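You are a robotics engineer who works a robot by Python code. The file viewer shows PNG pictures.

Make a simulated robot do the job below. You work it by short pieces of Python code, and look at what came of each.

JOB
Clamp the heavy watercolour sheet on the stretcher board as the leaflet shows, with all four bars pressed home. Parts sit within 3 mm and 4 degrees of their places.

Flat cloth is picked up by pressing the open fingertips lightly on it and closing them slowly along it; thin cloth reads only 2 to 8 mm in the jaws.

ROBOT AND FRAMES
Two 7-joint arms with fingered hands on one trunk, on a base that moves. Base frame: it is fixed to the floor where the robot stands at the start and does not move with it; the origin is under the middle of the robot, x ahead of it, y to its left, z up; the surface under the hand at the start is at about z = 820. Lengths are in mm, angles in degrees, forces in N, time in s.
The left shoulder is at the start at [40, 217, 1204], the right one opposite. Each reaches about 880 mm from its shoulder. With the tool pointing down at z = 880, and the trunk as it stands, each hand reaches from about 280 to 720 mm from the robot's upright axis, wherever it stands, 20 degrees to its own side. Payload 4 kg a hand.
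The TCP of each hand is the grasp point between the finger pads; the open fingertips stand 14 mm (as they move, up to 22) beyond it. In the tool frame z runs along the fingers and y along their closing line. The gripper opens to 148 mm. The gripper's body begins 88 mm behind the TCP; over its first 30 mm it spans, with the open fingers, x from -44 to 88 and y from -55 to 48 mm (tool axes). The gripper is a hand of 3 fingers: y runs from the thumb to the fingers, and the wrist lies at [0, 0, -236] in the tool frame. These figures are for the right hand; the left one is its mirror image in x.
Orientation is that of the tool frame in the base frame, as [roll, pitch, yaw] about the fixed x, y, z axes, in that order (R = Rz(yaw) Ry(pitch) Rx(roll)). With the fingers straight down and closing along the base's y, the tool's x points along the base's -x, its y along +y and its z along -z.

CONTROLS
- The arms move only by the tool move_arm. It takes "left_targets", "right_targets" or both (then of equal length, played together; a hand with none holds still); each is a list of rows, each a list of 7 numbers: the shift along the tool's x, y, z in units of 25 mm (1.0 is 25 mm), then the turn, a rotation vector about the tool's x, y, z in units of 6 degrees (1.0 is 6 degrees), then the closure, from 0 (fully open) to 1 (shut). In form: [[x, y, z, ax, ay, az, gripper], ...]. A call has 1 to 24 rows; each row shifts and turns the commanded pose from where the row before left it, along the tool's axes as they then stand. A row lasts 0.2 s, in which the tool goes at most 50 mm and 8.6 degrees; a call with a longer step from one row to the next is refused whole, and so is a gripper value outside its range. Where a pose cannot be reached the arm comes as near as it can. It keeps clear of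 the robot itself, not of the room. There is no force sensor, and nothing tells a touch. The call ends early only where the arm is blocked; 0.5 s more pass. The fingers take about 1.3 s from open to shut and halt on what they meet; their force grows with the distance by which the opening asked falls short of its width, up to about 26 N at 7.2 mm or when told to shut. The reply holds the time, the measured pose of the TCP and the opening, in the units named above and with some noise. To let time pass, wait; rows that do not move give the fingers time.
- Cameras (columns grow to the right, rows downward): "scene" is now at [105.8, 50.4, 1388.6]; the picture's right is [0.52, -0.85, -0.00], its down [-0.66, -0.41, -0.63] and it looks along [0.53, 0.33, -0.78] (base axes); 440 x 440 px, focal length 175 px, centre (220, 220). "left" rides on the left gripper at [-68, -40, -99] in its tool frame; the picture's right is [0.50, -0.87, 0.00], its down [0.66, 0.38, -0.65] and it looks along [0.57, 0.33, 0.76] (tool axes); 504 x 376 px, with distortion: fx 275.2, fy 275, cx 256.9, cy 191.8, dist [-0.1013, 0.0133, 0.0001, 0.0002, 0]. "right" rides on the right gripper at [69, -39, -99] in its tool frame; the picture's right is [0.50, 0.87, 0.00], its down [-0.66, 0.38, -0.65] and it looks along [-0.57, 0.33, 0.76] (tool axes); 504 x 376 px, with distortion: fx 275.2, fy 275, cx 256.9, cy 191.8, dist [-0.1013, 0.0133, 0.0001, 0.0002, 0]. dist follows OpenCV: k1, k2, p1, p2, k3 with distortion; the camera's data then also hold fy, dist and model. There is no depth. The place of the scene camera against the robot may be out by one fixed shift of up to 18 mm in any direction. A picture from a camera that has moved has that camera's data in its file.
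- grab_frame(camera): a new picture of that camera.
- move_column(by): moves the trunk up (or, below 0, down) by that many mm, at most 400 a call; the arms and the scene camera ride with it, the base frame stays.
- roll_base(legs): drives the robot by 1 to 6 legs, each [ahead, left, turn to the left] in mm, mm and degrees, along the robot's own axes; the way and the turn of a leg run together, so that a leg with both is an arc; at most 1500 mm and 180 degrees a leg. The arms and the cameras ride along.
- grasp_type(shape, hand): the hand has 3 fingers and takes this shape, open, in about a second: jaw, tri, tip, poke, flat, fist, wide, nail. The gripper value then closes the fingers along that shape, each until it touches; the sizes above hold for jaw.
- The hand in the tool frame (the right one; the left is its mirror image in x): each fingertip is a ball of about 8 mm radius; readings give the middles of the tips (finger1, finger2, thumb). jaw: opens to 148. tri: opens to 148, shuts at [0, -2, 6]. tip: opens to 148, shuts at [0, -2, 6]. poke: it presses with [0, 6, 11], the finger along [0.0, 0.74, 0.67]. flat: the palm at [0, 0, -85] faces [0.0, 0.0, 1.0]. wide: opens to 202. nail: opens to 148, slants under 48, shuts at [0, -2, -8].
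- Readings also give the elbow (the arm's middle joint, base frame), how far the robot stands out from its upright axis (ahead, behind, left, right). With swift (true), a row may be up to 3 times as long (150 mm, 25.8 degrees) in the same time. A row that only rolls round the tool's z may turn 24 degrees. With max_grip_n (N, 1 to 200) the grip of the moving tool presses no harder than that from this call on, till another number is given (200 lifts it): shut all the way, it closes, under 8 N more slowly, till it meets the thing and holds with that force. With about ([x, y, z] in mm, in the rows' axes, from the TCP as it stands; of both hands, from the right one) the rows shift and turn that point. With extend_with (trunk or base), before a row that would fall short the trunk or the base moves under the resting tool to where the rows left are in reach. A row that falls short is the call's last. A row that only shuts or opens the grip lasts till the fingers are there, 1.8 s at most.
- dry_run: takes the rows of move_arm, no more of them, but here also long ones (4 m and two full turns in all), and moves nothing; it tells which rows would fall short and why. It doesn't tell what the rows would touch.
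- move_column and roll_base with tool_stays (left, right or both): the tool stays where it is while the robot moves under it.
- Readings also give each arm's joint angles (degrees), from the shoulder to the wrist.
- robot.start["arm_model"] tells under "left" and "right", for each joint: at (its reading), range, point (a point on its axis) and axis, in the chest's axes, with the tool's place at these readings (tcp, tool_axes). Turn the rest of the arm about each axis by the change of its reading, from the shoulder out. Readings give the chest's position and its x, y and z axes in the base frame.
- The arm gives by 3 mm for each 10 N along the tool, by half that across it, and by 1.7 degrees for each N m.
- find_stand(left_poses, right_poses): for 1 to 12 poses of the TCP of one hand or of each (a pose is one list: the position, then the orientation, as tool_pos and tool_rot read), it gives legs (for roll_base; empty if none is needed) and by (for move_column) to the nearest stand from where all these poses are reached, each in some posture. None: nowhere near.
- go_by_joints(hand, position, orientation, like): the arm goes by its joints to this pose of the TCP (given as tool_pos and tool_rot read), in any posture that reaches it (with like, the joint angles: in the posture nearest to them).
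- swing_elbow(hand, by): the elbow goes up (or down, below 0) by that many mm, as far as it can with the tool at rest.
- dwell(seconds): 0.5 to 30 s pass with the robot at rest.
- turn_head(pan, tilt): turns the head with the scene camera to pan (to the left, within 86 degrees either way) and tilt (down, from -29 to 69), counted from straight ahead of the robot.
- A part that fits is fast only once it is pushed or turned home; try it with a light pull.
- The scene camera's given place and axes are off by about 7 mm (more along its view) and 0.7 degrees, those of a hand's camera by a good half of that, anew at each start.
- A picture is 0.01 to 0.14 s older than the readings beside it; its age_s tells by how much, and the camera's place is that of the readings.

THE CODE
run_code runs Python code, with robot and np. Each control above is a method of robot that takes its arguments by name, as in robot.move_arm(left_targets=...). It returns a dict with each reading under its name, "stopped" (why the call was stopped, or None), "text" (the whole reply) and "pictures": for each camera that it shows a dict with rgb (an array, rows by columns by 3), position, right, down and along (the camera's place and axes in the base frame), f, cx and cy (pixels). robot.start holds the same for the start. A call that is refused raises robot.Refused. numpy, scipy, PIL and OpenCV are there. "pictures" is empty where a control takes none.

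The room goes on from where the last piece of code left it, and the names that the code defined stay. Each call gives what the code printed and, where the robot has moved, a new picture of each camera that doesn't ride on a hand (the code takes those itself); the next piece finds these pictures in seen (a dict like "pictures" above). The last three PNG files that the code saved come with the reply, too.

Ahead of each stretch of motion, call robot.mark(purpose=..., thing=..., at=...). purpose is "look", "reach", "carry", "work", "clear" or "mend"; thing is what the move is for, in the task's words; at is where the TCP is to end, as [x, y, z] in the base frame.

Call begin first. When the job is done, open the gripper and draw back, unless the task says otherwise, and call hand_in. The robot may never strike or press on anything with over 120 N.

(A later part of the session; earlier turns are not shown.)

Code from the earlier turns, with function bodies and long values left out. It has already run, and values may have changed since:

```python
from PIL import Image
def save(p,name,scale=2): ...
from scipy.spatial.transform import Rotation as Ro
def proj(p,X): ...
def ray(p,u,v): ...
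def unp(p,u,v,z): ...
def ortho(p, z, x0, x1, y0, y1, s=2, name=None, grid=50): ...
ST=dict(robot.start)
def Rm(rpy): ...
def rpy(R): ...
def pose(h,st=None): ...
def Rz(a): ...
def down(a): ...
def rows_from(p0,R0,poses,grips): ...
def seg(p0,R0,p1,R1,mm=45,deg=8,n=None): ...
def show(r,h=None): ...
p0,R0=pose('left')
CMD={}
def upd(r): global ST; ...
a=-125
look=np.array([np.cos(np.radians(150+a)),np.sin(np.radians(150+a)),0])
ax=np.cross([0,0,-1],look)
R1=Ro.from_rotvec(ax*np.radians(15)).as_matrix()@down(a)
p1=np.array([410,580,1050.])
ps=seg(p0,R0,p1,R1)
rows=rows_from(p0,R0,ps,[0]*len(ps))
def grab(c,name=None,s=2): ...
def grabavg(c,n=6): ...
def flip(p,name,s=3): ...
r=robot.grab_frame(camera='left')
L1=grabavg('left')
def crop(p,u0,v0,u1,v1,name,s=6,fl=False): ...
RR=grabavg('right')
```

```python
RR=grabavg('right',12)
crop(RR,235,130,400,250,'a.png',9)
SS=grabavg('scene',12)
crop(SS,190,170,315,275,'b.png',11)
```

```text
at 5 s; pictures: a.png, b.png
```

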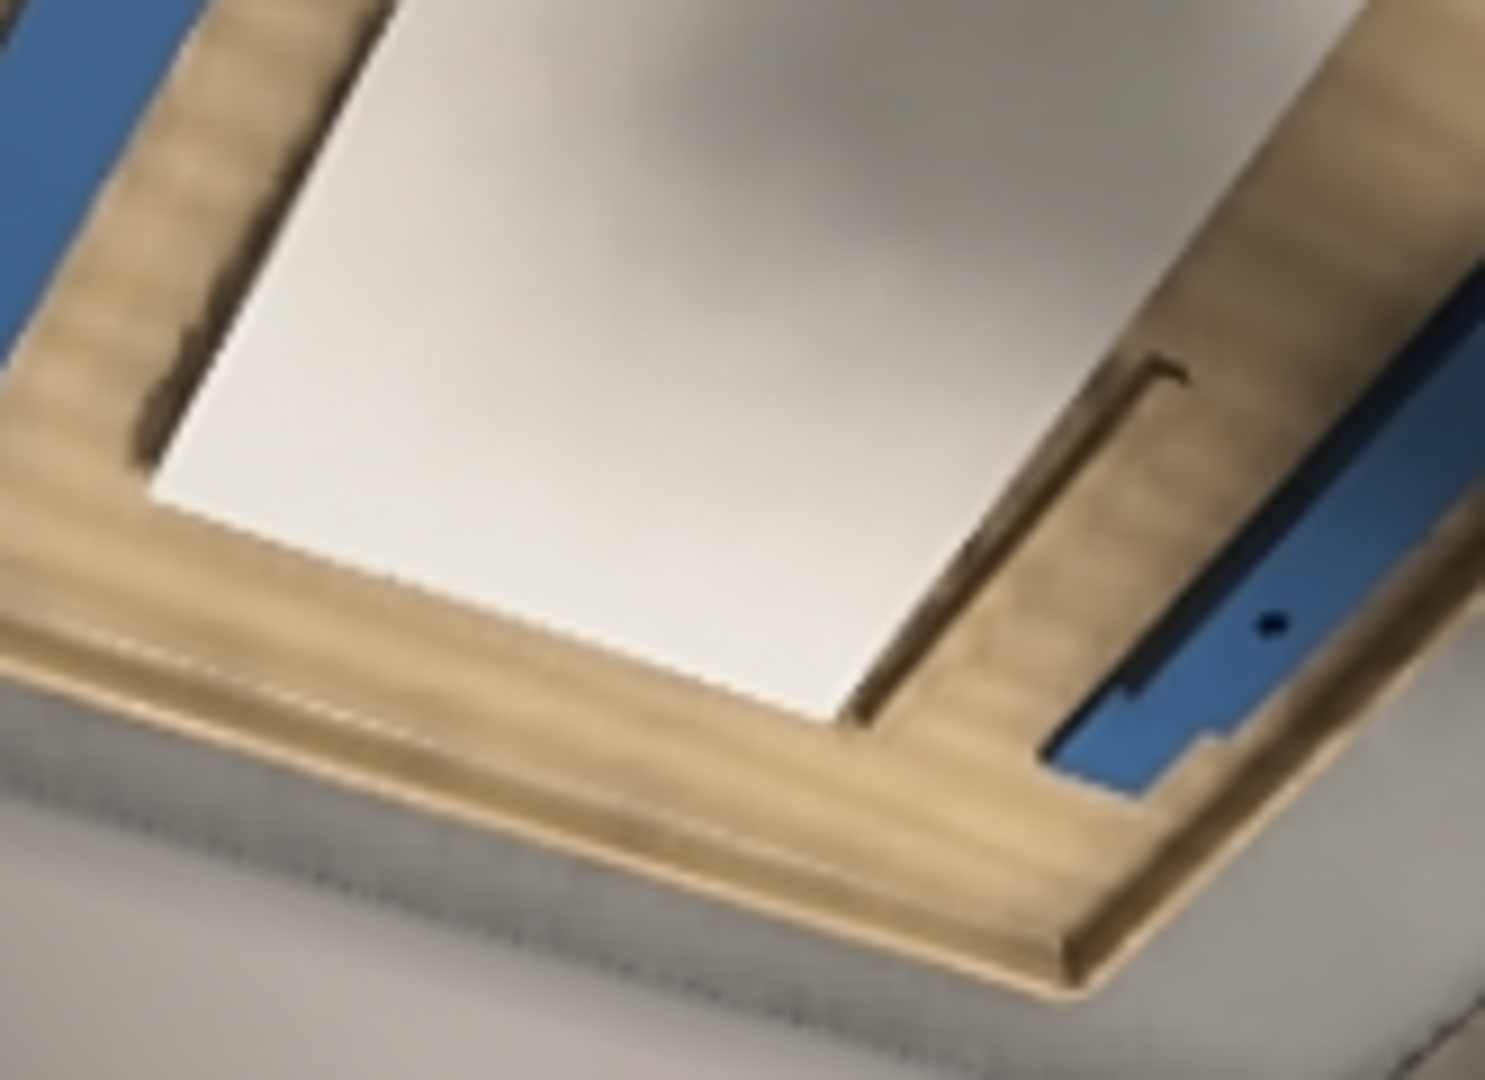

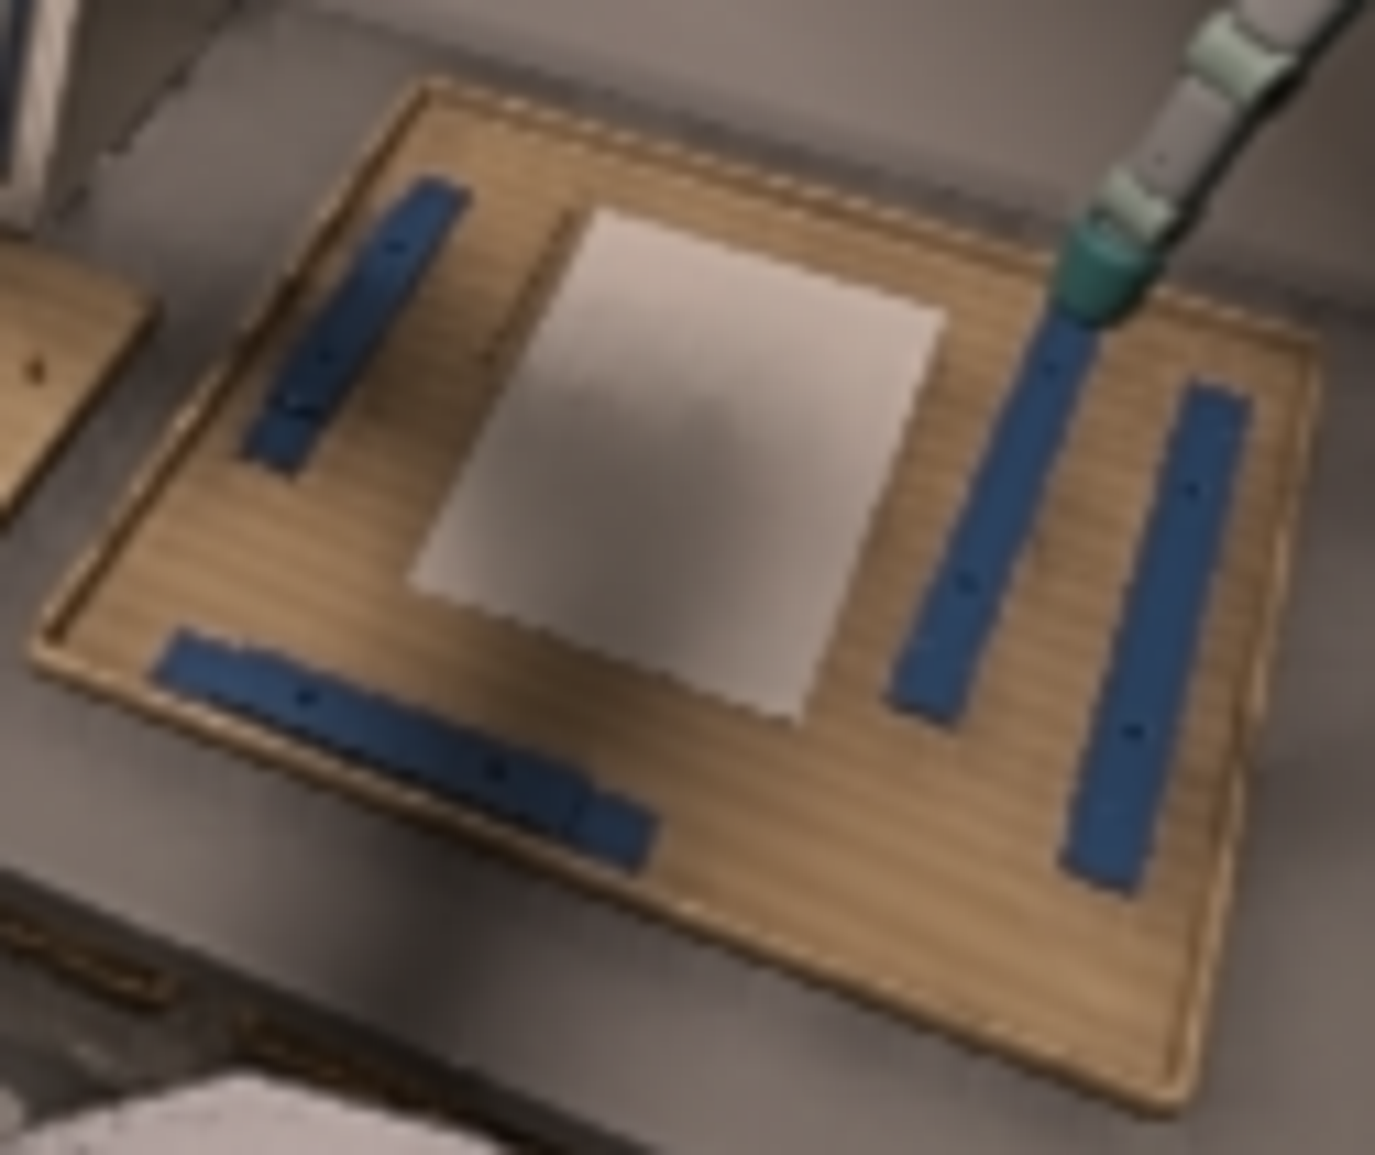

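```python
from scipy.ndimage import map_coordinates
from scipy.optimize import least_squares
def edgepts(p,a,b,chan,n=30,w=4,t0=.08,t1=.92,sign=0):
    a=np.array(a,float);b=np.array(b,float); d=(b-a)/np.linalg.norm(b-a); nn=np.array([-d[1],d[0]])
    out=[]
    for t in np.linspace(t0,t1,n):
        c=a+(b-a)*t; s=np.arange(-w,w+.01,.25)
        v=np.mean([map_coordinates(chan,[(c[1]+s*nn[1]+k*d[1]),(c[0]+s*nn[0]+k*d[0])],order=1,mode='nearest') for k in (-1,0,1)],0)
        g=np.gradient(v); g=np.abs(g) if sign==0 else np.maximum(g*sign,0)
        i=np.argmax(g); m=(np.abs(np.arange(len(s))-i)<=6); gg=np.maximum(g-0.3*g[i],0)*m
        if gg.sum()>0: out.append(c+nn*(gg@s)/gg.sum())
    return np.array(out)
cs=np.array([(622/4+160,243/4),(972/4+160,428/4),(672/4+160,840/4),(366/4+160,740/4)])-0.4
B=RR['rgb'][...,2].astype(float)
Ns=[]
for i in range(4):
    e=edgepts(RR,cs[i],cs[(i+1)%4],B); ds=np.array([ray(RR,*q) for q in e])
    n=np.linalg.svd(ds)[2][-1]; Ns.append(n); print(i,(ds@n*275).round(1))
d1=np.cross(Ns[0],Ns[2]); d1/=np.linalg.norm(d1); d2=np.cross(Ns[1],Ns[3]); d2/=np.linalg.norm(d2)
print(d1,d2,d1@d2, np.degrees(np.arcsin([d1[2],d2[2]])))
nrm=np.cross(d1,d2); nrm*=np.sign(nrm[2]); print(nrm)
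rays=[np.cross(Ns[i-1],Ns[i]) for i in range(4)]; rays=[r*-np.sign(r[2]) for r in rays]
o=RR['position']
for z in (824,830,836):
    c0=o+rays[0]*(z-o[2])/rays[0][2]
    C=np.array([o+r*((c0-o)@nrm)/(r@nrm) for r in rays]); print(C.round(1),[np.linalg.norm(C[i]-C[i-1]).round(1) for i in range(4)])
def tri(obs):
    A=np.zeros((3,3));b=np.zeros(3)
    for p,u,v in obs:
        d=ray(p,u,v); M=np.eye(3)-np.outer(d,d); A+=M; b+=M@p['position']
    X=np.linalg.solve(A,b); return X,[ (proj(p,X)-[u,v]).round(1) for p,u,v in obs]
print('hole',tri([(RR,235+1271/9-.5,130+624/9-.5),(L1,503-(1479/3-.5),375-(852/3-.5))]))
```

```text
0 [-0.  -0.  -0.  -0.   0.   0.   0.   0.   0.  -0.   0.  -0.  -0.1 -0.
 -0.  -0.   0.   0.1  0.   0.   0.1  0.   0.   0.1 -0.  -0.  -0.  -0.1
 -0.  -0. ]
1 [-0.  -0.1 -0.   0.  -0.  -0.   0.  -0.  -0.   0.1 -0.  -0.   0.1  0.
  0.   0.1  0.1  0.1 -0.   0.   0.1  0.   0.   0.   0.   0.  -0.  -0.1
 -0.  -0.1]
2 [-0.1 -0.1 -0.1 -0.  -0.  -0.   0.   0.   0.   0.1  0.   0.1  0.1  0.1
  0.1  0.1  0.1  0.   0.1  0.1  0.1 -0.1 -0.1 -0.1 -0.1 -0.1 -0.1 -0.
 -0.   0.1]
3 [ 0.  -0.1 -0.1 -0.  -0.1 -0.1 -0.   0.   0.1  0.1  0.1  0.1 -0.  -0.1
  0.  -0.   0.   0.   0.1  0.1  0.1  0.   0.   0.1 -0.1 -0.2 -0.1 -0.1
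  0.   0. ]
[ 0.10919741 -0.99389779  0.01559188] [-0.99127387 -0.10739627 -0.07643394] -0.0026953735847596305 [ 0.89338489 -4.3836176 ]
[-0.07764203  0.00710943  0.99695231]
[[498.4  86.  824. ]
 [481.9 235.4 821.7]
 [690.9 258.1 837.8]
 [707.3 108.6 840.1]] [np.float64(210.8), np.float64(150.3), np.float64(210.8), np.float64(150.3)]
[[497.6  84.2 830. ]
 [481.5 231.2 827.7]
 [687.  253.4 843.5]
 [703.2 106.5 845.9]] [np.float64(207.4), np.float64(147.9), np.float64(207.4), np.float64(147.9)]
[[496.9  82.4 836. ]
 [481.  226.9 833.7]
 [683.2 248.8 849.3]
 [699.1 104.3 851.6]] [np.float64(204.0), np.float64(145.4), np.float64(204.0), np.float64(145.4)]
hole (array([630.07217087, 323.45910507, 833.09555402]), [array([-0.1,  0.9]), array([-0.2, -1.3])])
at 5 s; pictures: none, as the robot has not moved
```

```python
pt,Rt=pose('right')
def totool(p,pt,Rt):
    q=dict(p); q['position']=Rt.T@(p['position']-pt)
    for k in ['right','down','along']: q[k]=Rt.T@p[k]
    return q
RT=totool(RR,pt,Rt); print(RT['position'],RT['along'])
er=np.array([np.cos(np.pi/6),.5,0]); en=np.array([.5,-np.cos(np.pi/6),0])
for nm,(u,v) in {'big':(955,332),'small':(903,187),'tipend':(880,117)}.items():
    d=ray(RT,u/2,v/2);o=RT['position']
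    for off in (0,8,11):
        X=o+d*(off-o@en)/(d@en); print(nm,off,'r',(X@er).round(1),'z',X[2].round(1),end=' | ')
    print()
print(proj(RT,[70.9,41.3,5.3])*2)
crop(SS,275,100,385,215,'a.png',10)
crop(RR,380,40,504,250,'b.png',6)
def P6(p,a): return [*map(float,p),*map(float,rpy(down(a)))]
```

```text
[ 67.24516691 -41.77231552 -98.69311619] [-0.56644527  0.32722042  0.75625739]
big 0 r 71.5 z -37.1 | big 8 r 67.6 z -44.1 | big 11 r 66.1 z -46.8 | 
small 0 r 84.9 z 2.4 | small 8 r 79.4 z -9.2 | small 11 r 77.4 z -13.5 | 
tipend 0 r 96.1 z 32.7 | tipend 8 r 89.4 z 17.6 | tipend 11 r 86.8 z 12.0 | 
[881.64147993 188.95947318]
at 5 s; pictures: a.png, b.png
```

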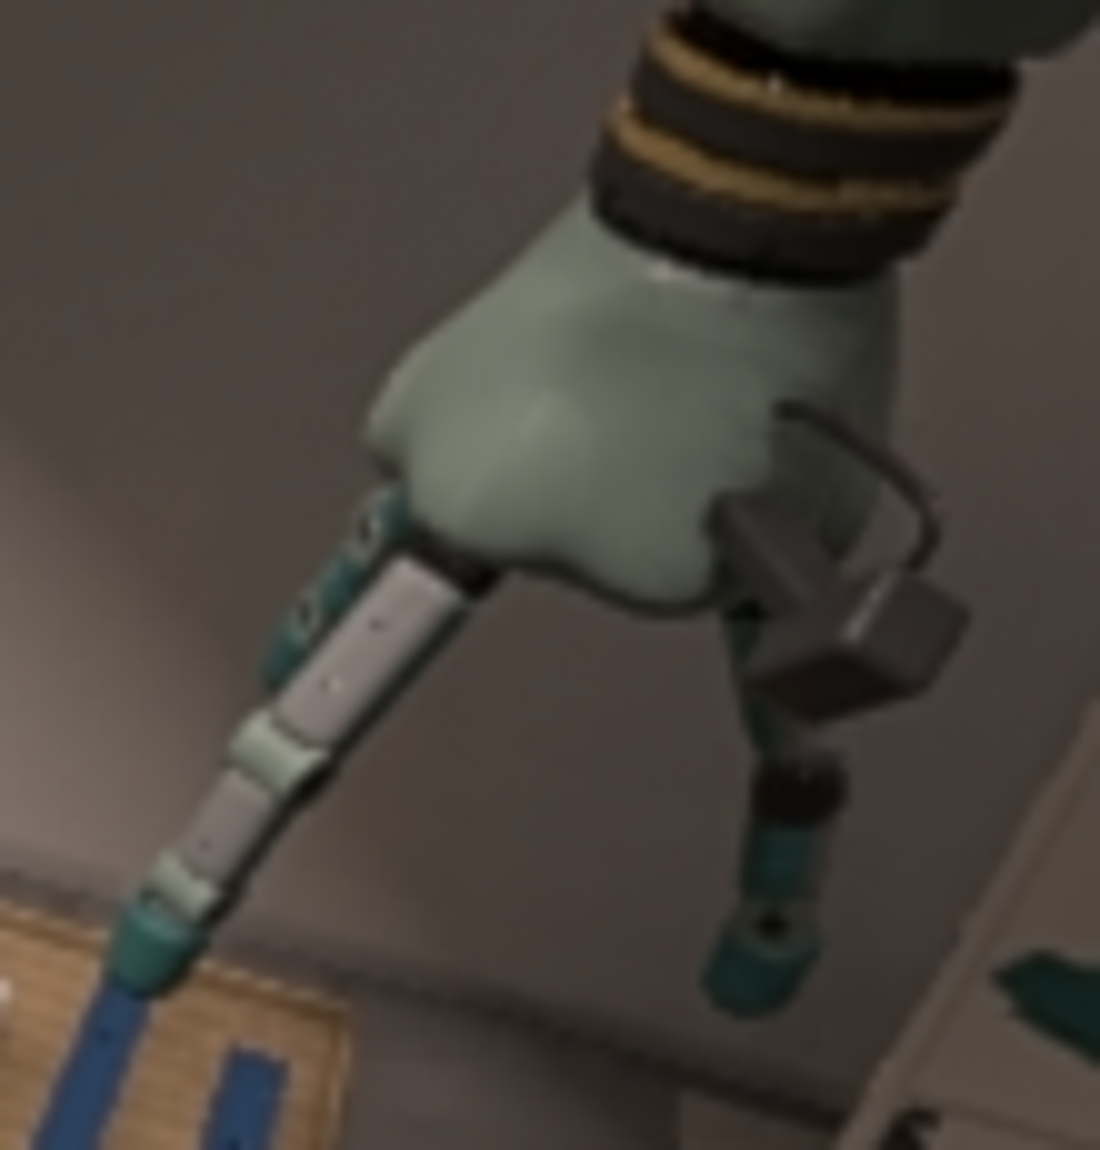

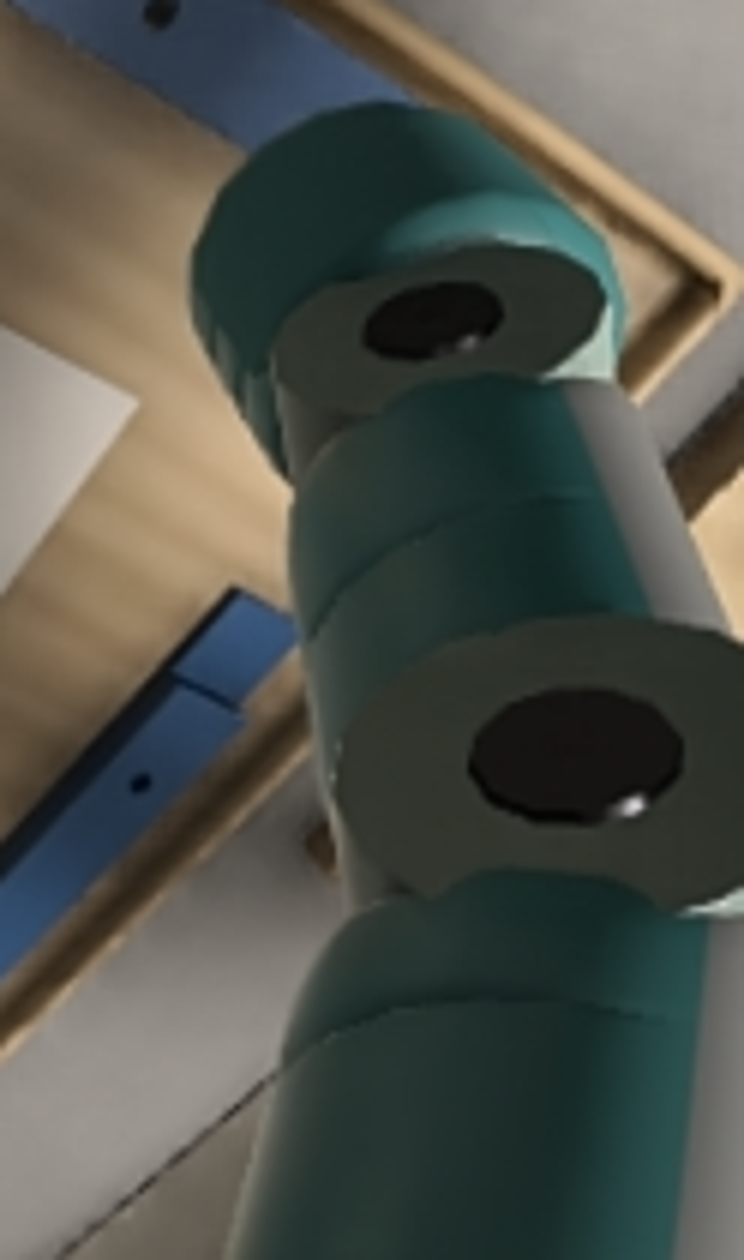

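```python
AM=robot.start['arm_model']
def fk(h,q,chest=None):
    m=AM[h]; R=np.eye(3); t=np.zeros(3); pts=[]
    for i in range(7):
        ax=np.array(m['axis'][i]); pt=np.array(m['point'][i])
        pts.append(R@pt+t)
        Ri=Ro.from_rotvec(ax/np.linalg.norm(ax)*np.radians(q[i]-m['at'][i])).as_matrix()
        t=R@(pt-Ri@pt)+t; R=R@Ri
    c=np.array(ST['chest position']) if chest is None else np.array(chest)
    A=np.array(ST['chest axes']).T
    return c+A@(R@np.array(m['tcp'])+t), A@R@np.array(m['tool_axes']).T, [c+A@x for x in pts]
print(fk('left',ST['left_joint angles'])[0],ST['left_tool_pos'],rpy(fk('left',ST['left_joint angles'])[1]))
def ik(h,p,R,q0,chest=None):
    rg=np.array(AM[h]['range']); lo=rg[:,0].copy(); hi=rg[:,1].copy(); lo[6]=-400;hi[6]=400
    def f(q):
        pp,RR_,_=fk(h,q,chest)
        return np.r_[pp-p,Ro.from_matrix(R.T@RR_).as_rotvec(degrees=True)*5,0.02*(q-q0)[:6]]
    s=least_squares(f,np.clip(q0,lo+.1,hi-.1),bounds=(lo,hi)); return s.x,np.linalg.norm(s.fun[:3])
q0=np.array(ST['left_joint angles'])
for dz in (0,-100):
  ch=np.array(ST['chest position'])+[0,0,dz]; print('dz',dz)
  for nm,p in {'sheet':(611,174,826),'S1':(594,319,836),'S2':(417,200,836),'L1':(640,57,836),'L2':(607,-7,836),'ctr':(437,508,836),'pl':(424,619,840),'pr':(450,397,840),'pf':(518,518,840),'pn':(355,498,840)}.items():
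    q,e=ik('left',np.array(p,float),down(-120),q0,ch); print(nm,q.round(),round(e,1),fk('left',q,ch)[2][3].round())
```

```text
[ 405.68225774  577.64206206 1054.48559134] [411.1, 579.7, 1051.5] [172.30777074 -12.96260253  56.00268591]
dz 0
sheet [ 94. -23. 136.  60.  43.  65. 106.] 0.0 [ 386.   93. 1207.]
S1 [ 81. -17.  99.  65.  66.  91.  74.] 0.0 [ 394.  137. 1140.]
S2 [108. -23. 147. 113.  77.  51.  56.] 33.2 [ 374.   89. 1286.]
L1 [ 90. -23. 147.  34.  17.  74. 132.] 0.1 [ 384.   89. 1179.]
L2 [ 77. -22.  89.   2.  58.  96. 141.] 13.3 [ 383.  108. 1125.]
ctr [ 81.  -1. 102.  88.  71.  93.  34.] 0.0 [ 401.  238. 1136.]
pl [ 80.  17. 102.  68.  68.  93.  36.] 0.0 [ 376.  350. 1136.]
pr [ 81. -18. 102. 100.  73.  93.  38.] 0.0 [ 393.  132. 1141.]
pf [ 81.   4. 100.  64.  67.  93.  52.] 0.0 [ 398.  274. 1137.]
pn [ 81.  -3. 104. 106.  75.  95.  16.] 0.0 [ 401.  229. 1134.]
dz -100
sheet [108. -23. 142.  67.  33.  70. 106.] 0.0 [ 375.   91. 1186.]
S1 [ 91. -19.  97.  70.  56. 101.  68.] 0.0 [ 396.  124. 1102.]
S2 [124. -23. 147. 118.  60.  55.  64.] 36.0 [ 339.   89. 1273.]
L1 [100. -23. 147.  34.  14.  87. 127.] 8.0 [ 383.   89. 1136.]
L2 [ 87. -22.  87.   2.  56. 110. 135.] 20.9 [ 390.  105. 1085.]
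ctr [92. -2. 98. 92. 58. 99. 30.] 0.0 [ 407.  233. 1109.]
pl [ 91.  16.  97.  73.  56. 100.  31.] 0.0 [ 385.  344. 1106.]
pr [ 93. -19.  99. 104.  59.  98.  35.] 0.0 [ 396.  126. 1115.]
pf [ 91.   3.  97.  70.  55. 101.  47.] 0.0 [ 405.  264. 1104.]
pn [ 93.  -3.  98. 110.  60.  98.  13.] 0.0 [ 407.  227. 1116.]
at 5 s; pictures: none, as the robot has not moved
```

```python
PTS={'sheet':(611,174,826),'S1':(594,319,836),'S2':(417,200,836),'L1':(640,57,836),'L2':(607,-7,836),'ctr':(437,508,836),'pl':(424,619,840),'pr':(450,397,840),'pf':(518,518,840),'pn':(355,498,840)}
print(robot.find_stand(left_poses=[P6(p,-120) for p in PTS.values()])['text'])
for th in (-20,-28,-35):
  for dzz in (0,90):
    print('turn',th,'lift',dzz)
    for nm,p in PTS.items():
        pp=Rz(-th)@np.array(p,float)+[0,0,dzz]
        q,e=ik('left',pp,down(-120-th),q0); print('  ',nm,q.round(),round(e,1),(Rz(th)@fk('left',q)[2][3]).round())
```

```text
legs: [[75.0, 0.0, 0.0], [0.0, 0.0, -15.0]]
by: 0.0
turn -20 lift 0
   sheet [ 80. -18. 101.  85.  72.  90.  74.] 0.0 [ 413.  -10. 1134.]
   S1 [ 81.  -2. 102.  86.  71.  93.  56.] 0.0 [ 458.   84. 1136.]
   S2 [ 94. -23. 125. 131.  90.  74.  38.] 0.0 [ 397.  -42. 1210.]
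   L1 [ 87. -23. 111.  72.  62.  80.  99.] 0.0 [ 398.  -39. 1173.]
   L2 [101. -23. 142.  76.  47.  57. 118.] 0.0 [ 391.  -46. 1244.]
   ctr [ 79.  23. 107.  98.  74.  95.  19.] 0.0 [ 469.  237. 1131.]
   pl [ 78.  41. 109.  76.  69.  93.  23.] 0.0 [ 438.  347. 1139.]
   pr [ 80.   5. 106. 112.  76.  96.  21.] 0.0 [ 466.  123. 1130.]
   pf [ 80.  25. 105.  79.  70.  94.  36.] 0.0 [ 468.  250. 1136.]
   pn [ 79.  24. 110. 113.  76.  97.   0.] 0.0 [ 467.  248. 1129.]
turn -20 lift 90
   sheet [ 90. -19.  99.  90.  61.  97.  70.] 0.0 [ 414.  -19. 1195.]
   S1 [91. -3. 98. 90. 59. 98. 52.] 0.0 [ 462.   76. 1201.]
   S2 [110. -23. 124. 136.  76.  69.  42.] 0.0 [ 382.  -36. 1307.]
   L1 [101. -23. 119.  76.  50.  82.  99.] 0.0 [ 395.  -39. 1254.]
   L2 [113. -23. 145.  80.  37.  62. 119.] 0.0 [ 375.  -41. 1313.]
   ctr [ 91.  23.  98. 102.  61.  97.  16.] 0.0 [ 476.  235. 1206.]
   pl [92. 40. 98. 81. 57. 97. 20.] 0.0 [ 445.  343. 1207.]
   pr [ 92.   5.  99. 116.  62.  98.  19.] 0.0 [ 473.  122. 1209.]
   pf [91. 24. 98. 83. 58. 98. 33.] 0.0 [ 475.  245. 1204.]
   pn [ 92.  25.  98. 117.  63.  97.  -1.] 0.0 [ 474.  249. 1211.]
turn -28 lift 0
   sheet [ 80. -11. 102.  92.  74.  92.  67.] 0.0 [ 435.  -31. 1131.]
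   S1 [ 80.   7. 103.  91.  72.  94.  50.] 0.0 [ 483.   70. 1133.]
   S2 [ 78. -20. 108. 136.  83. 100.  28.] 0.0 [ 396.  -75. 1117.]
   L1 [ 81. -19. 100.  81.  70.  91.  88.] 0.0 [ 403.  -74. 1142.]
   L2 [ 96. -23. 126.  85.  62.  67. 102.] 0.0 [ 387.  -97. 1218.]
   ctr [ 78.  34. 110.  99.  74.  94.  14.] 0.0 [ 491.  241. 1133.]
   pl [ 78.  52. 113.  76.  68.  90.  21.] 0.0 [ 453.  351. 1148.]
   pr [ 79.  16. 108. 115.  76.  97.  15.] 0.0 [ 494.  126. 1128.]
   pf [ 79.  35. 107.  82.  70.  93.  32.] 0.0 [ 491.  247. 1138.]
   pn [ 78.  37. 113. 113.  76.  95.  -4.] 0.0 [ 488.  259. 1134.]
turn -28 lift 90
   sheet [ 90. -12.  99.  97.  62.  97.  63.] 0.0 [ 437.  -40. 1196.]
   S1 [91.  6. 98. 96. 60. 98. 46.] 0.0 [ 488.   64. 1203.]
   S2 [ 91. -19. 101. 141.  67.  99.  25.] 0.0 [ 408.  -76. 1201.]
   L1 [ 91. -21.  98.  85.  59.  98.  83.] 0.0 [ 401.  -83. 1201.]
   L2 [108. -23. 130.  89.  50.  70. 104.] 0.0 [ 376.  -92. 1293.]
   ctr [ 92.  34.  98. 103.  61.  96.  12.] 0.0 [ 498.  239. 1209.]
   pl [94. 52. 97. 81. 57. 96. 17.] 0.0 [ 460.  346. 1212.]
   pr [ 92.  16.  98. 119.  63.  97.  13.] 0.0 [ 502.  126. 1210.]
   pf [92. 34. 98. 86. 58. 97. 28.] 0.0 [ 498.  242. 1207.]
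   pn [ 94.  37.  98. 117.  63.  96.  -6.] 0.0 [ 493.  260. 1214.]
turn -35 lift 0
   sheet [ 79.  -4. 103.  97.  75.  93.  61.] 0.0 [ 455.  -48. 1127.]
   S1 [ 80.  15. 105.  95.  73.  94.  44.] 0.0 [ 506.   61. 1132.]
   S2 [ 77. -10. 111. 139.  84. 103.  20.] 0.0 [ 427.  -77. 1108.]
   L1 [ 81. -14. 101.  88.  71.  92.  82.] 0.0 [ 417.  -98. 1139.]
   L2 [ 83. -23. 103.  92.  72.  89.  88.] 0.0 [ 373. -138. 1150.]
   ctr [ 78.  45. 113.  99.  74.  92.  11.] 0.0 [ 507.  246. 1140.]
   pl [ 83.  65. 117.  75.  64.  83.  22.] 0.0 [ 460.  359. 1171.]
   pr [ 78.  26. 111. 116.  77.  97.  11.] 0.0 [ 516.  131. 1128.]
   pf [ 78.  45. 111.  82.  69.  92.  29.] 0.0 [ 507.  247. 1143.]
   pn [ 79.  49. 116. 112.  76.  91.  -6.] 0.0 [ 501.  271. 1147.]
turn -35 lift 90
   sheet [ 90.  -5.  99. 102.  62.  97.  58.] 0.0 [ 459.  -56. 1196.]
   S1 [91. 15. 98. 99. 61. 98. 42.] 0.0 [ 511.   56. 1204.]
   S2 [ 90.  -8. 100. 144.  67. 101.  18.] 1.7 [ 444.  -76. 1194.]
   L1 [ 91. -15.  99.  92.  60.  98.  78.] 0.0 [ 417. -106. 1202.]
   L2 [ 98. -23. 109.  96.  59.  87.  89.] 0.0 [ 374. -140. 1240.]
   ctr [ 94.  45.  98. 103.  61.  95.   9.] 0.0 [ 513.  244. 1213.]
   pl [97. 62. 96. 79. 56. 94. 16.] 0.0 [ 468.  348. 1216.]
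   pr [ 93.  27.  98. 120.  63.  97.   9.] 0.0 [ 524.  131. 1211.]
   pf [93. 44. 98. 86. 58. 96. 26.] 0.0 [ 513.  242. 1211.]
   pn [ 95.  49.  96. 116.  63.  95.  -8.] 0.0 [ 506.  269. 1219.]
at 5 s; pictures: scene
```

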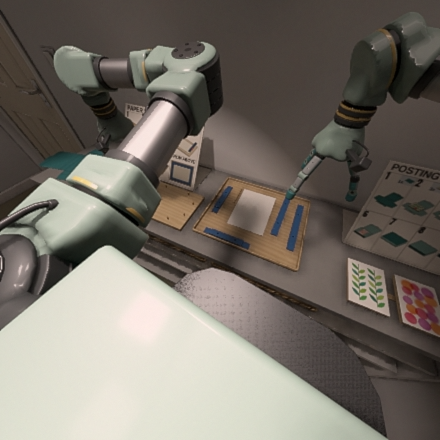

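```python
robot.mark(purpose='reach',thing='watercolour sheet',at=[611,174,826])
r=upd(robot.roll_base(legs=[[0,0,-30]],tool_stays='left')); show(r); print(r['text'])
L2=grabavg('left'); flip(L2,'l.png',2)
```

```text
stopped None; time 9.3; left_tool_pos [406.5, 581.4, 1051.7]; left_tool_rot [172.3, -13.1, 56.2]; left_width 147.9; left_fingertips [[-71.1, 41.1, 5.7], [70.6, 40.9, 6.8], [0.0, -82.5, 5.2]]; left_joint angles [118.6, 43.9, 75.9, 105.3, 58.1, 96.7, -7.2]; left_elbow [458.1, 303.6, 1325.5]; right_tool_pos [460.6, -245.1, 1093.7]; right_tool_rot [-179.9, -0.1, 150.5]; right_width 148.0; right_fingertips [[70.9, 41.3, 5.3], [-71.1, 40.7, 5.8], [-0.6, -81.7, 5.9]]; right_joint angles [105.7, 7.8, -91.1, 76.8, -113.8, 115.9, 120.7]; right_elbow [224.8, -399.4, 1301.9]; robot x, y, heading [-0.8, 0.3, -29.6]; chest position [5.6, 0.2, 1204.2]; 
time: 9.3
left_tool_pos: [406.5, 581.4, 1051.7]
left_tool_rot: [172.3, -13.1, 56.2]
left_width: 147.9
left_shape: jaw
left_fingertips: [[-71.1, 41.1, 5.7], [70.6, 40.9, 6.8], [0.0, -82.5, 5.2]]
left_joint angles: [118.6, 43.9, 75.9, 105.3, 58.1, 96.7, -7.2]
left_elbow: [458.1, 303.6, 1325.5]
right_tool_pos: [460.6, -245.1, 1093.7]
right_tool_rot: [-179.9, -0.1, 150.5]
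right_width: 148.0
right_shape: jaw
right_fingertips: [[70.9, 41.3, 5.3], [-71.1, 40.7, 5.8], [-0.6, -81.7, 5.9]]
right_joint angles: [105.7, 7.8, -91.1, 76.8, -113.8, 115.9, 120.7]
right_elbow: [224.8, -399.4, 1301.9]
trunk travel left (down, up): [-376.0, 130.0]
robot x, y, heading: [-0.8, 0.3, -29.6]
stands out: [604.0, 276.0, 785.0, 297.0]
chest position: [5.6, 0.2, 1204.2]
chest axes: [[0.8697, -0.4936, -0.0038], [0.4936, 0.8697, -0.0023], [0.0044, 0.0001, 1.0]]
head pan, tilt: [31.6, 50.8]
at 9 s; pictures: scene, l.png
```

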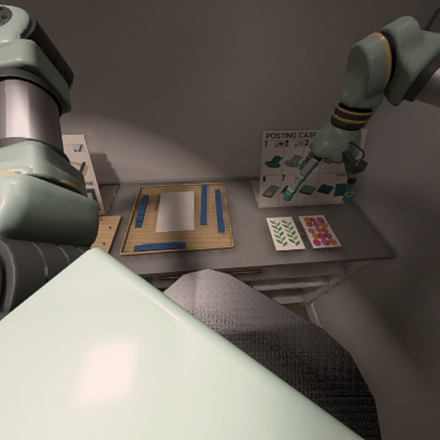

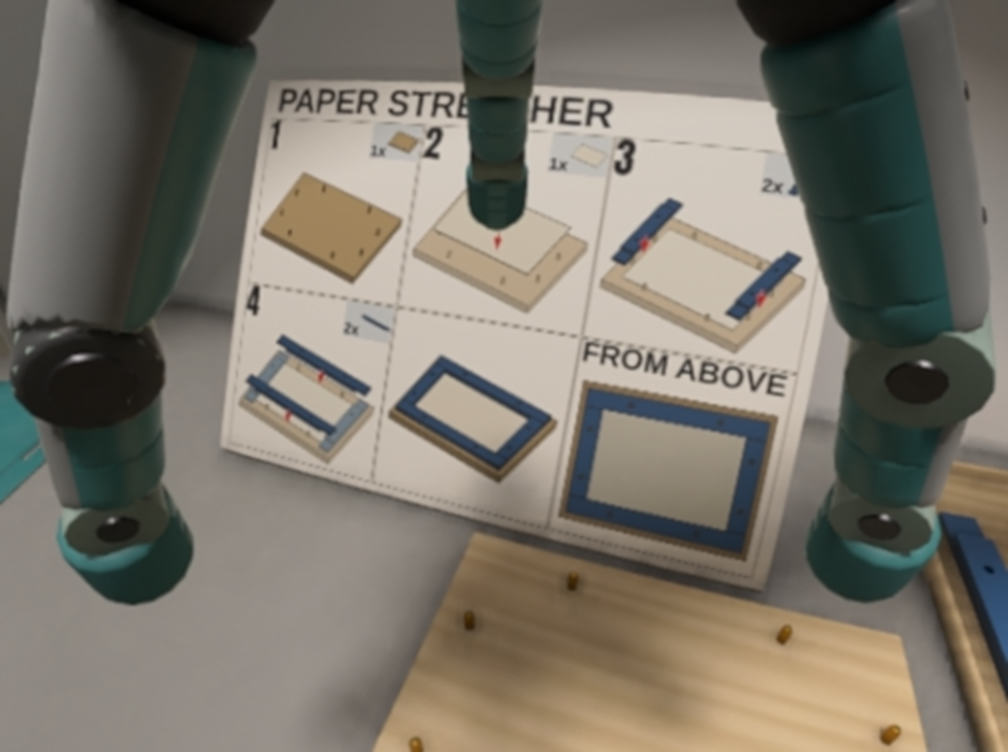

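```python
G=0.0
def go(ways,g=None,mm=45,deg=8,start=None,dry=False,**kw):
    # ways: list of (p,R[,g[,mm]])
    global G
    p,R=start if start is not None else pose('left'); p0,R0=p,R
    ps=[];gs=[];gc=G
    for w in ways:
        p1=np.array(w[0],float); R1=w[1]; g1=w[2] if len(w)>2 and w[2] is not None else (gc if g is None else g)
        s=seg(p,R,p1,R1,mm=w[3] if len(w)>3 else mm,deg=deg); ps+=s
        gs+=list(np.linspace(gc,g1,len(s)+1)[1:]); gc=g1; p,R=p1,R1
    rows=rows_from(p0,R0,ps,gs)
    if dry:
        print(len(rows),robot.dry_run(left_targets=rows[:24])['text']); return
    for i in range(0,len(rows),24):
        r=upd(robot.move_arm(left_targets=rows[i:i+24],**kw))
        if r['stopped']: print('STOPPED',r['text']); break
    G=gc; CMD['left']=(p,R)
    show(r,'left'); return r
r=upd(robot.grasp_type(shape='wide',hand='left')); show(r,'left')
go([((400,490,1000),down(-132))])
L3=grabavg('left'); flip(L3,'l.png',3)
ortho(L3,830,300,600,330,700,3.5,'b.png')
```

```text
stopped None; time 10.2; left_tool_pos [405.0, 581.9, 1051.9]; left_tool_rot [172.3, -13.1, 56.3]; left_width 201.2; left_fingertips [[-95.1, 54.0, -11.3], [94.2, 55.4, -11.3], [-1.1, -108.8, -12.9]]; left_joint angles [118.5, 44.0, 75.9, 105.3, 58.2, 96.6, -7.2]; left_elbow [456.5, 304.4, 1328.2]; robot x, y, heading [-0.8, 0.3, -29.6]; chest position [5.6, 0.2, 1204.2]; 
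stopped None; time 12.2; left_tool_pos [400.0, 489.7, 999.4]; left_tool_rot [179.9, -0.1, 48.2]; left_width 200.0; left_fingertips [[-95.1, 54.0, -11.3], [95.8, 55.2, -11.2], [0.1, -108.3, -12.2]]; left_joint angles [108.2, 34.0, 87.8, 113.2, 52.1, 91.9, -5.9]; left_elbow [492.1, 233.3, 1295.9]; robot x, y, heading [-0.8, 0.3, -29.6]; chest position [5.8, -0.2, 1204.2];
at 12 s; pictures: scene, l.png, b.png
```

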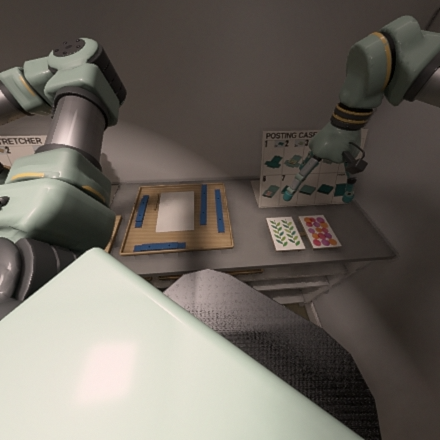

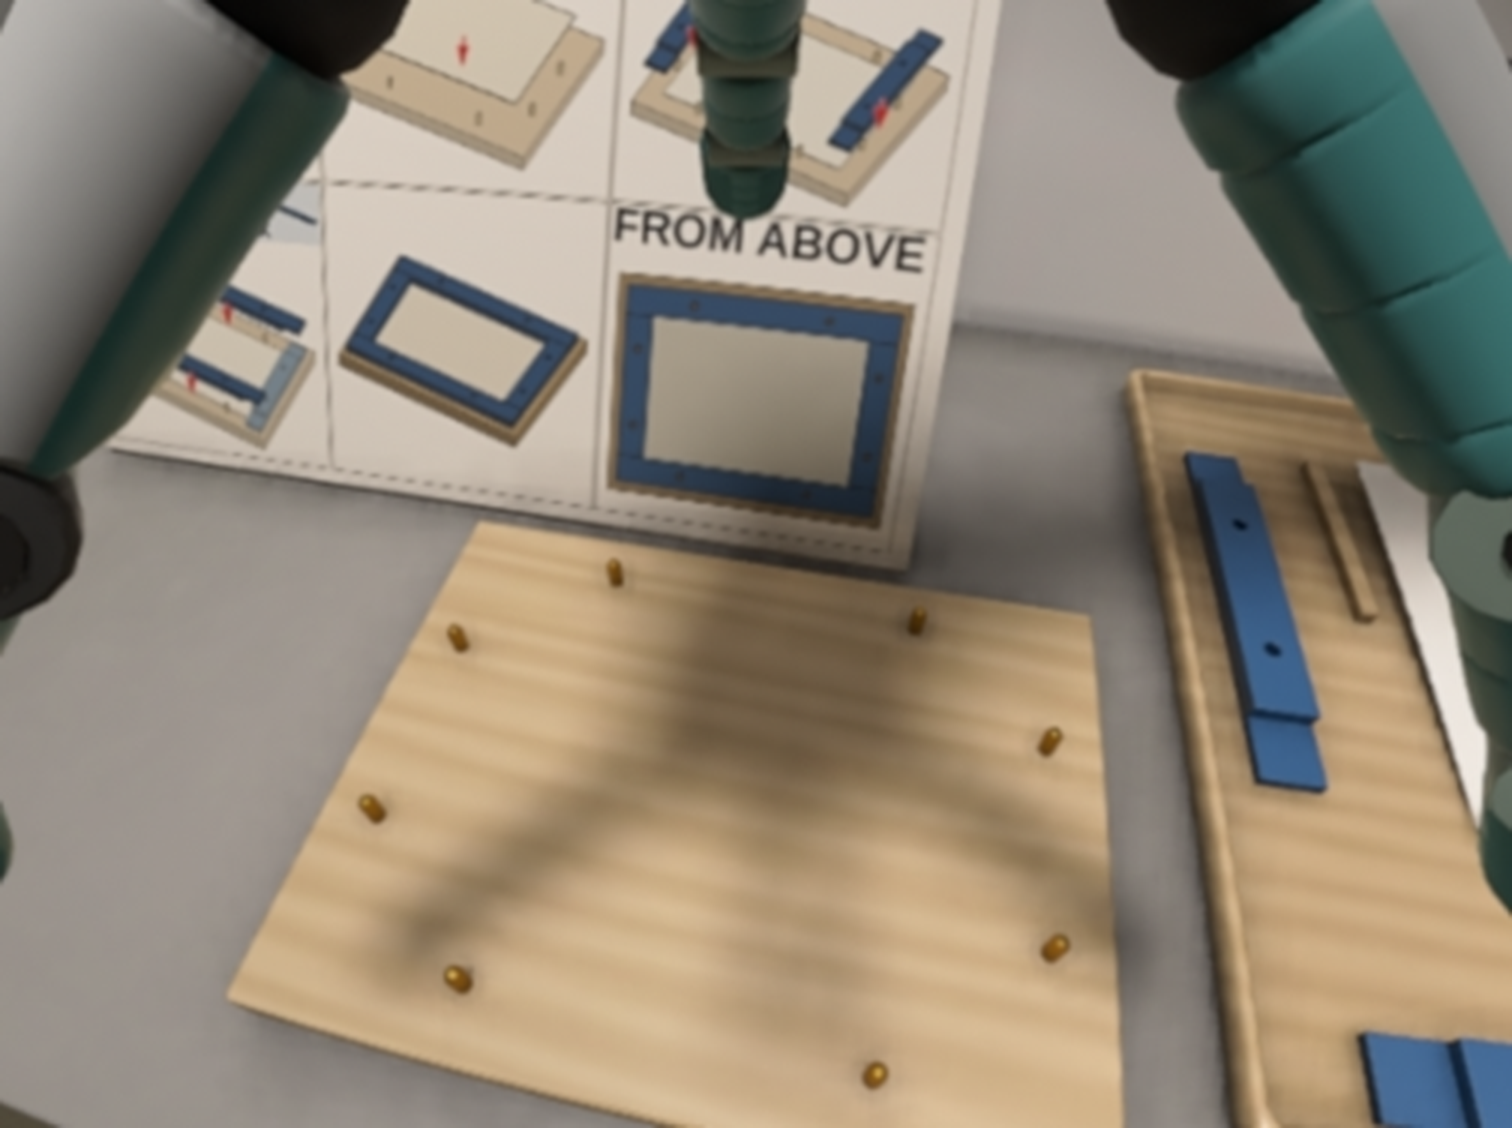

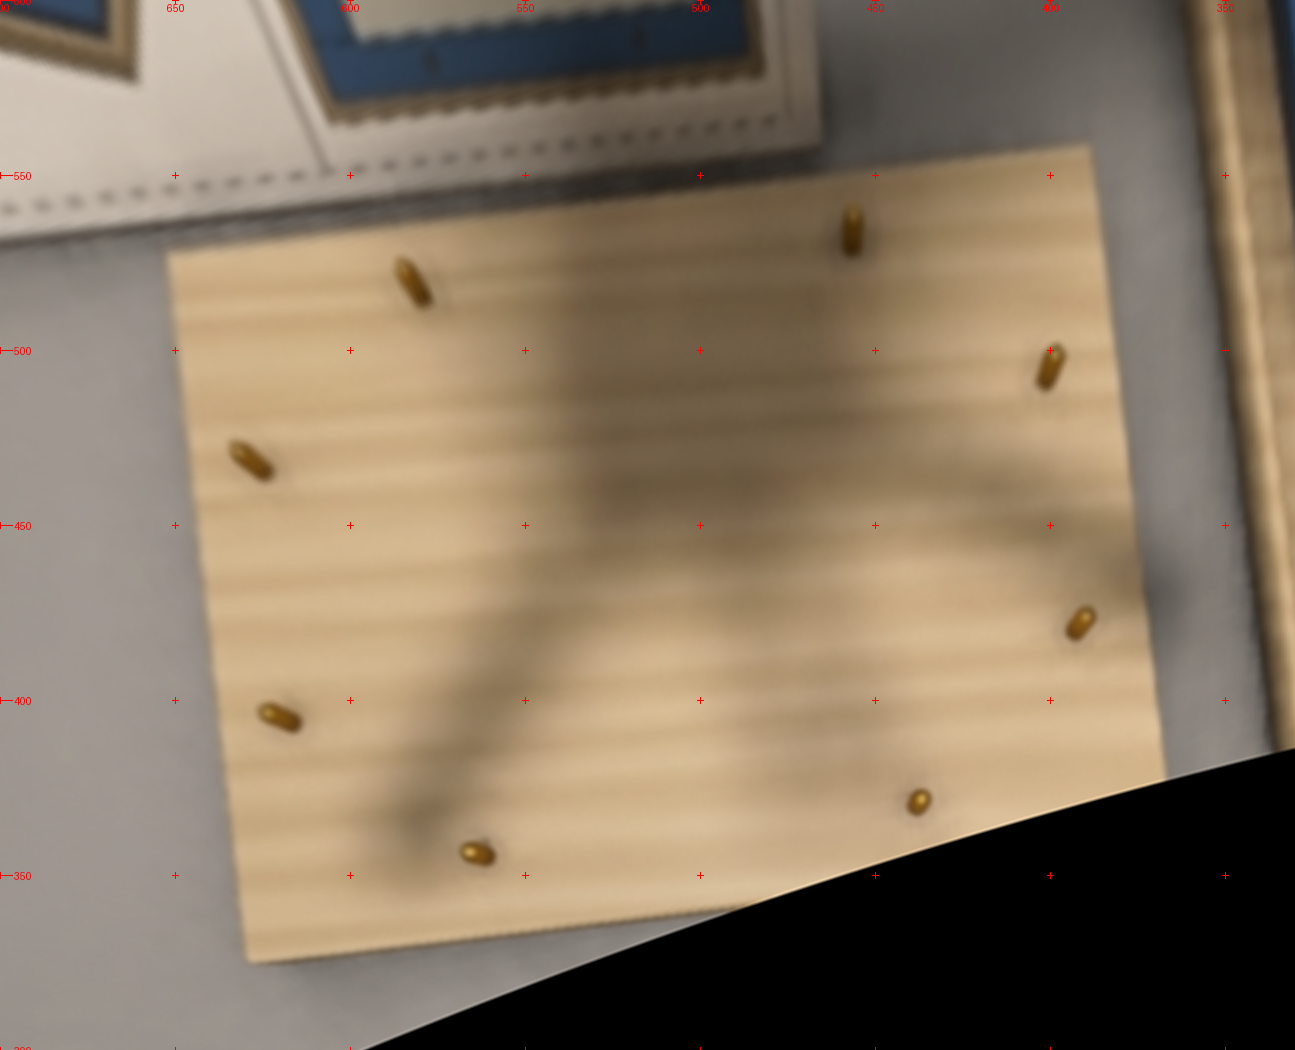

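```python
robot.mark(purpose='reach',thing='watercolour sheet',at=[611,174,826])
go([((505,270,975),down(-141))])
L4=grabavg('left'); flip(L4,'l.png',3)
ortho(L4,825,380,800,-60,420,3,'b.png')
```

```text
stopped None; time 14.0; left_tool_pos [506.2, 269.2, 976.7]; left_tool_rot [-179.7, 0.1, 38.7]; left_width 200.0; left_fingertips [[-95.1, 54.0, -11.3], [95.8, 55.2, -11.2], [0.1, -108.3, -12.2]]; left_joint angles [98.2, -3.4, 95.9, 121.7, 56.3, 97.2, 11.2]; left_elbow [463.2, -2.3, 1256.0]; robot x, y, heading [-0.8, 0.3, -29.6]; chest position [6.5, -1.1, 1205.2];
at 14 s; pictures: scene, l.png, b.png
```

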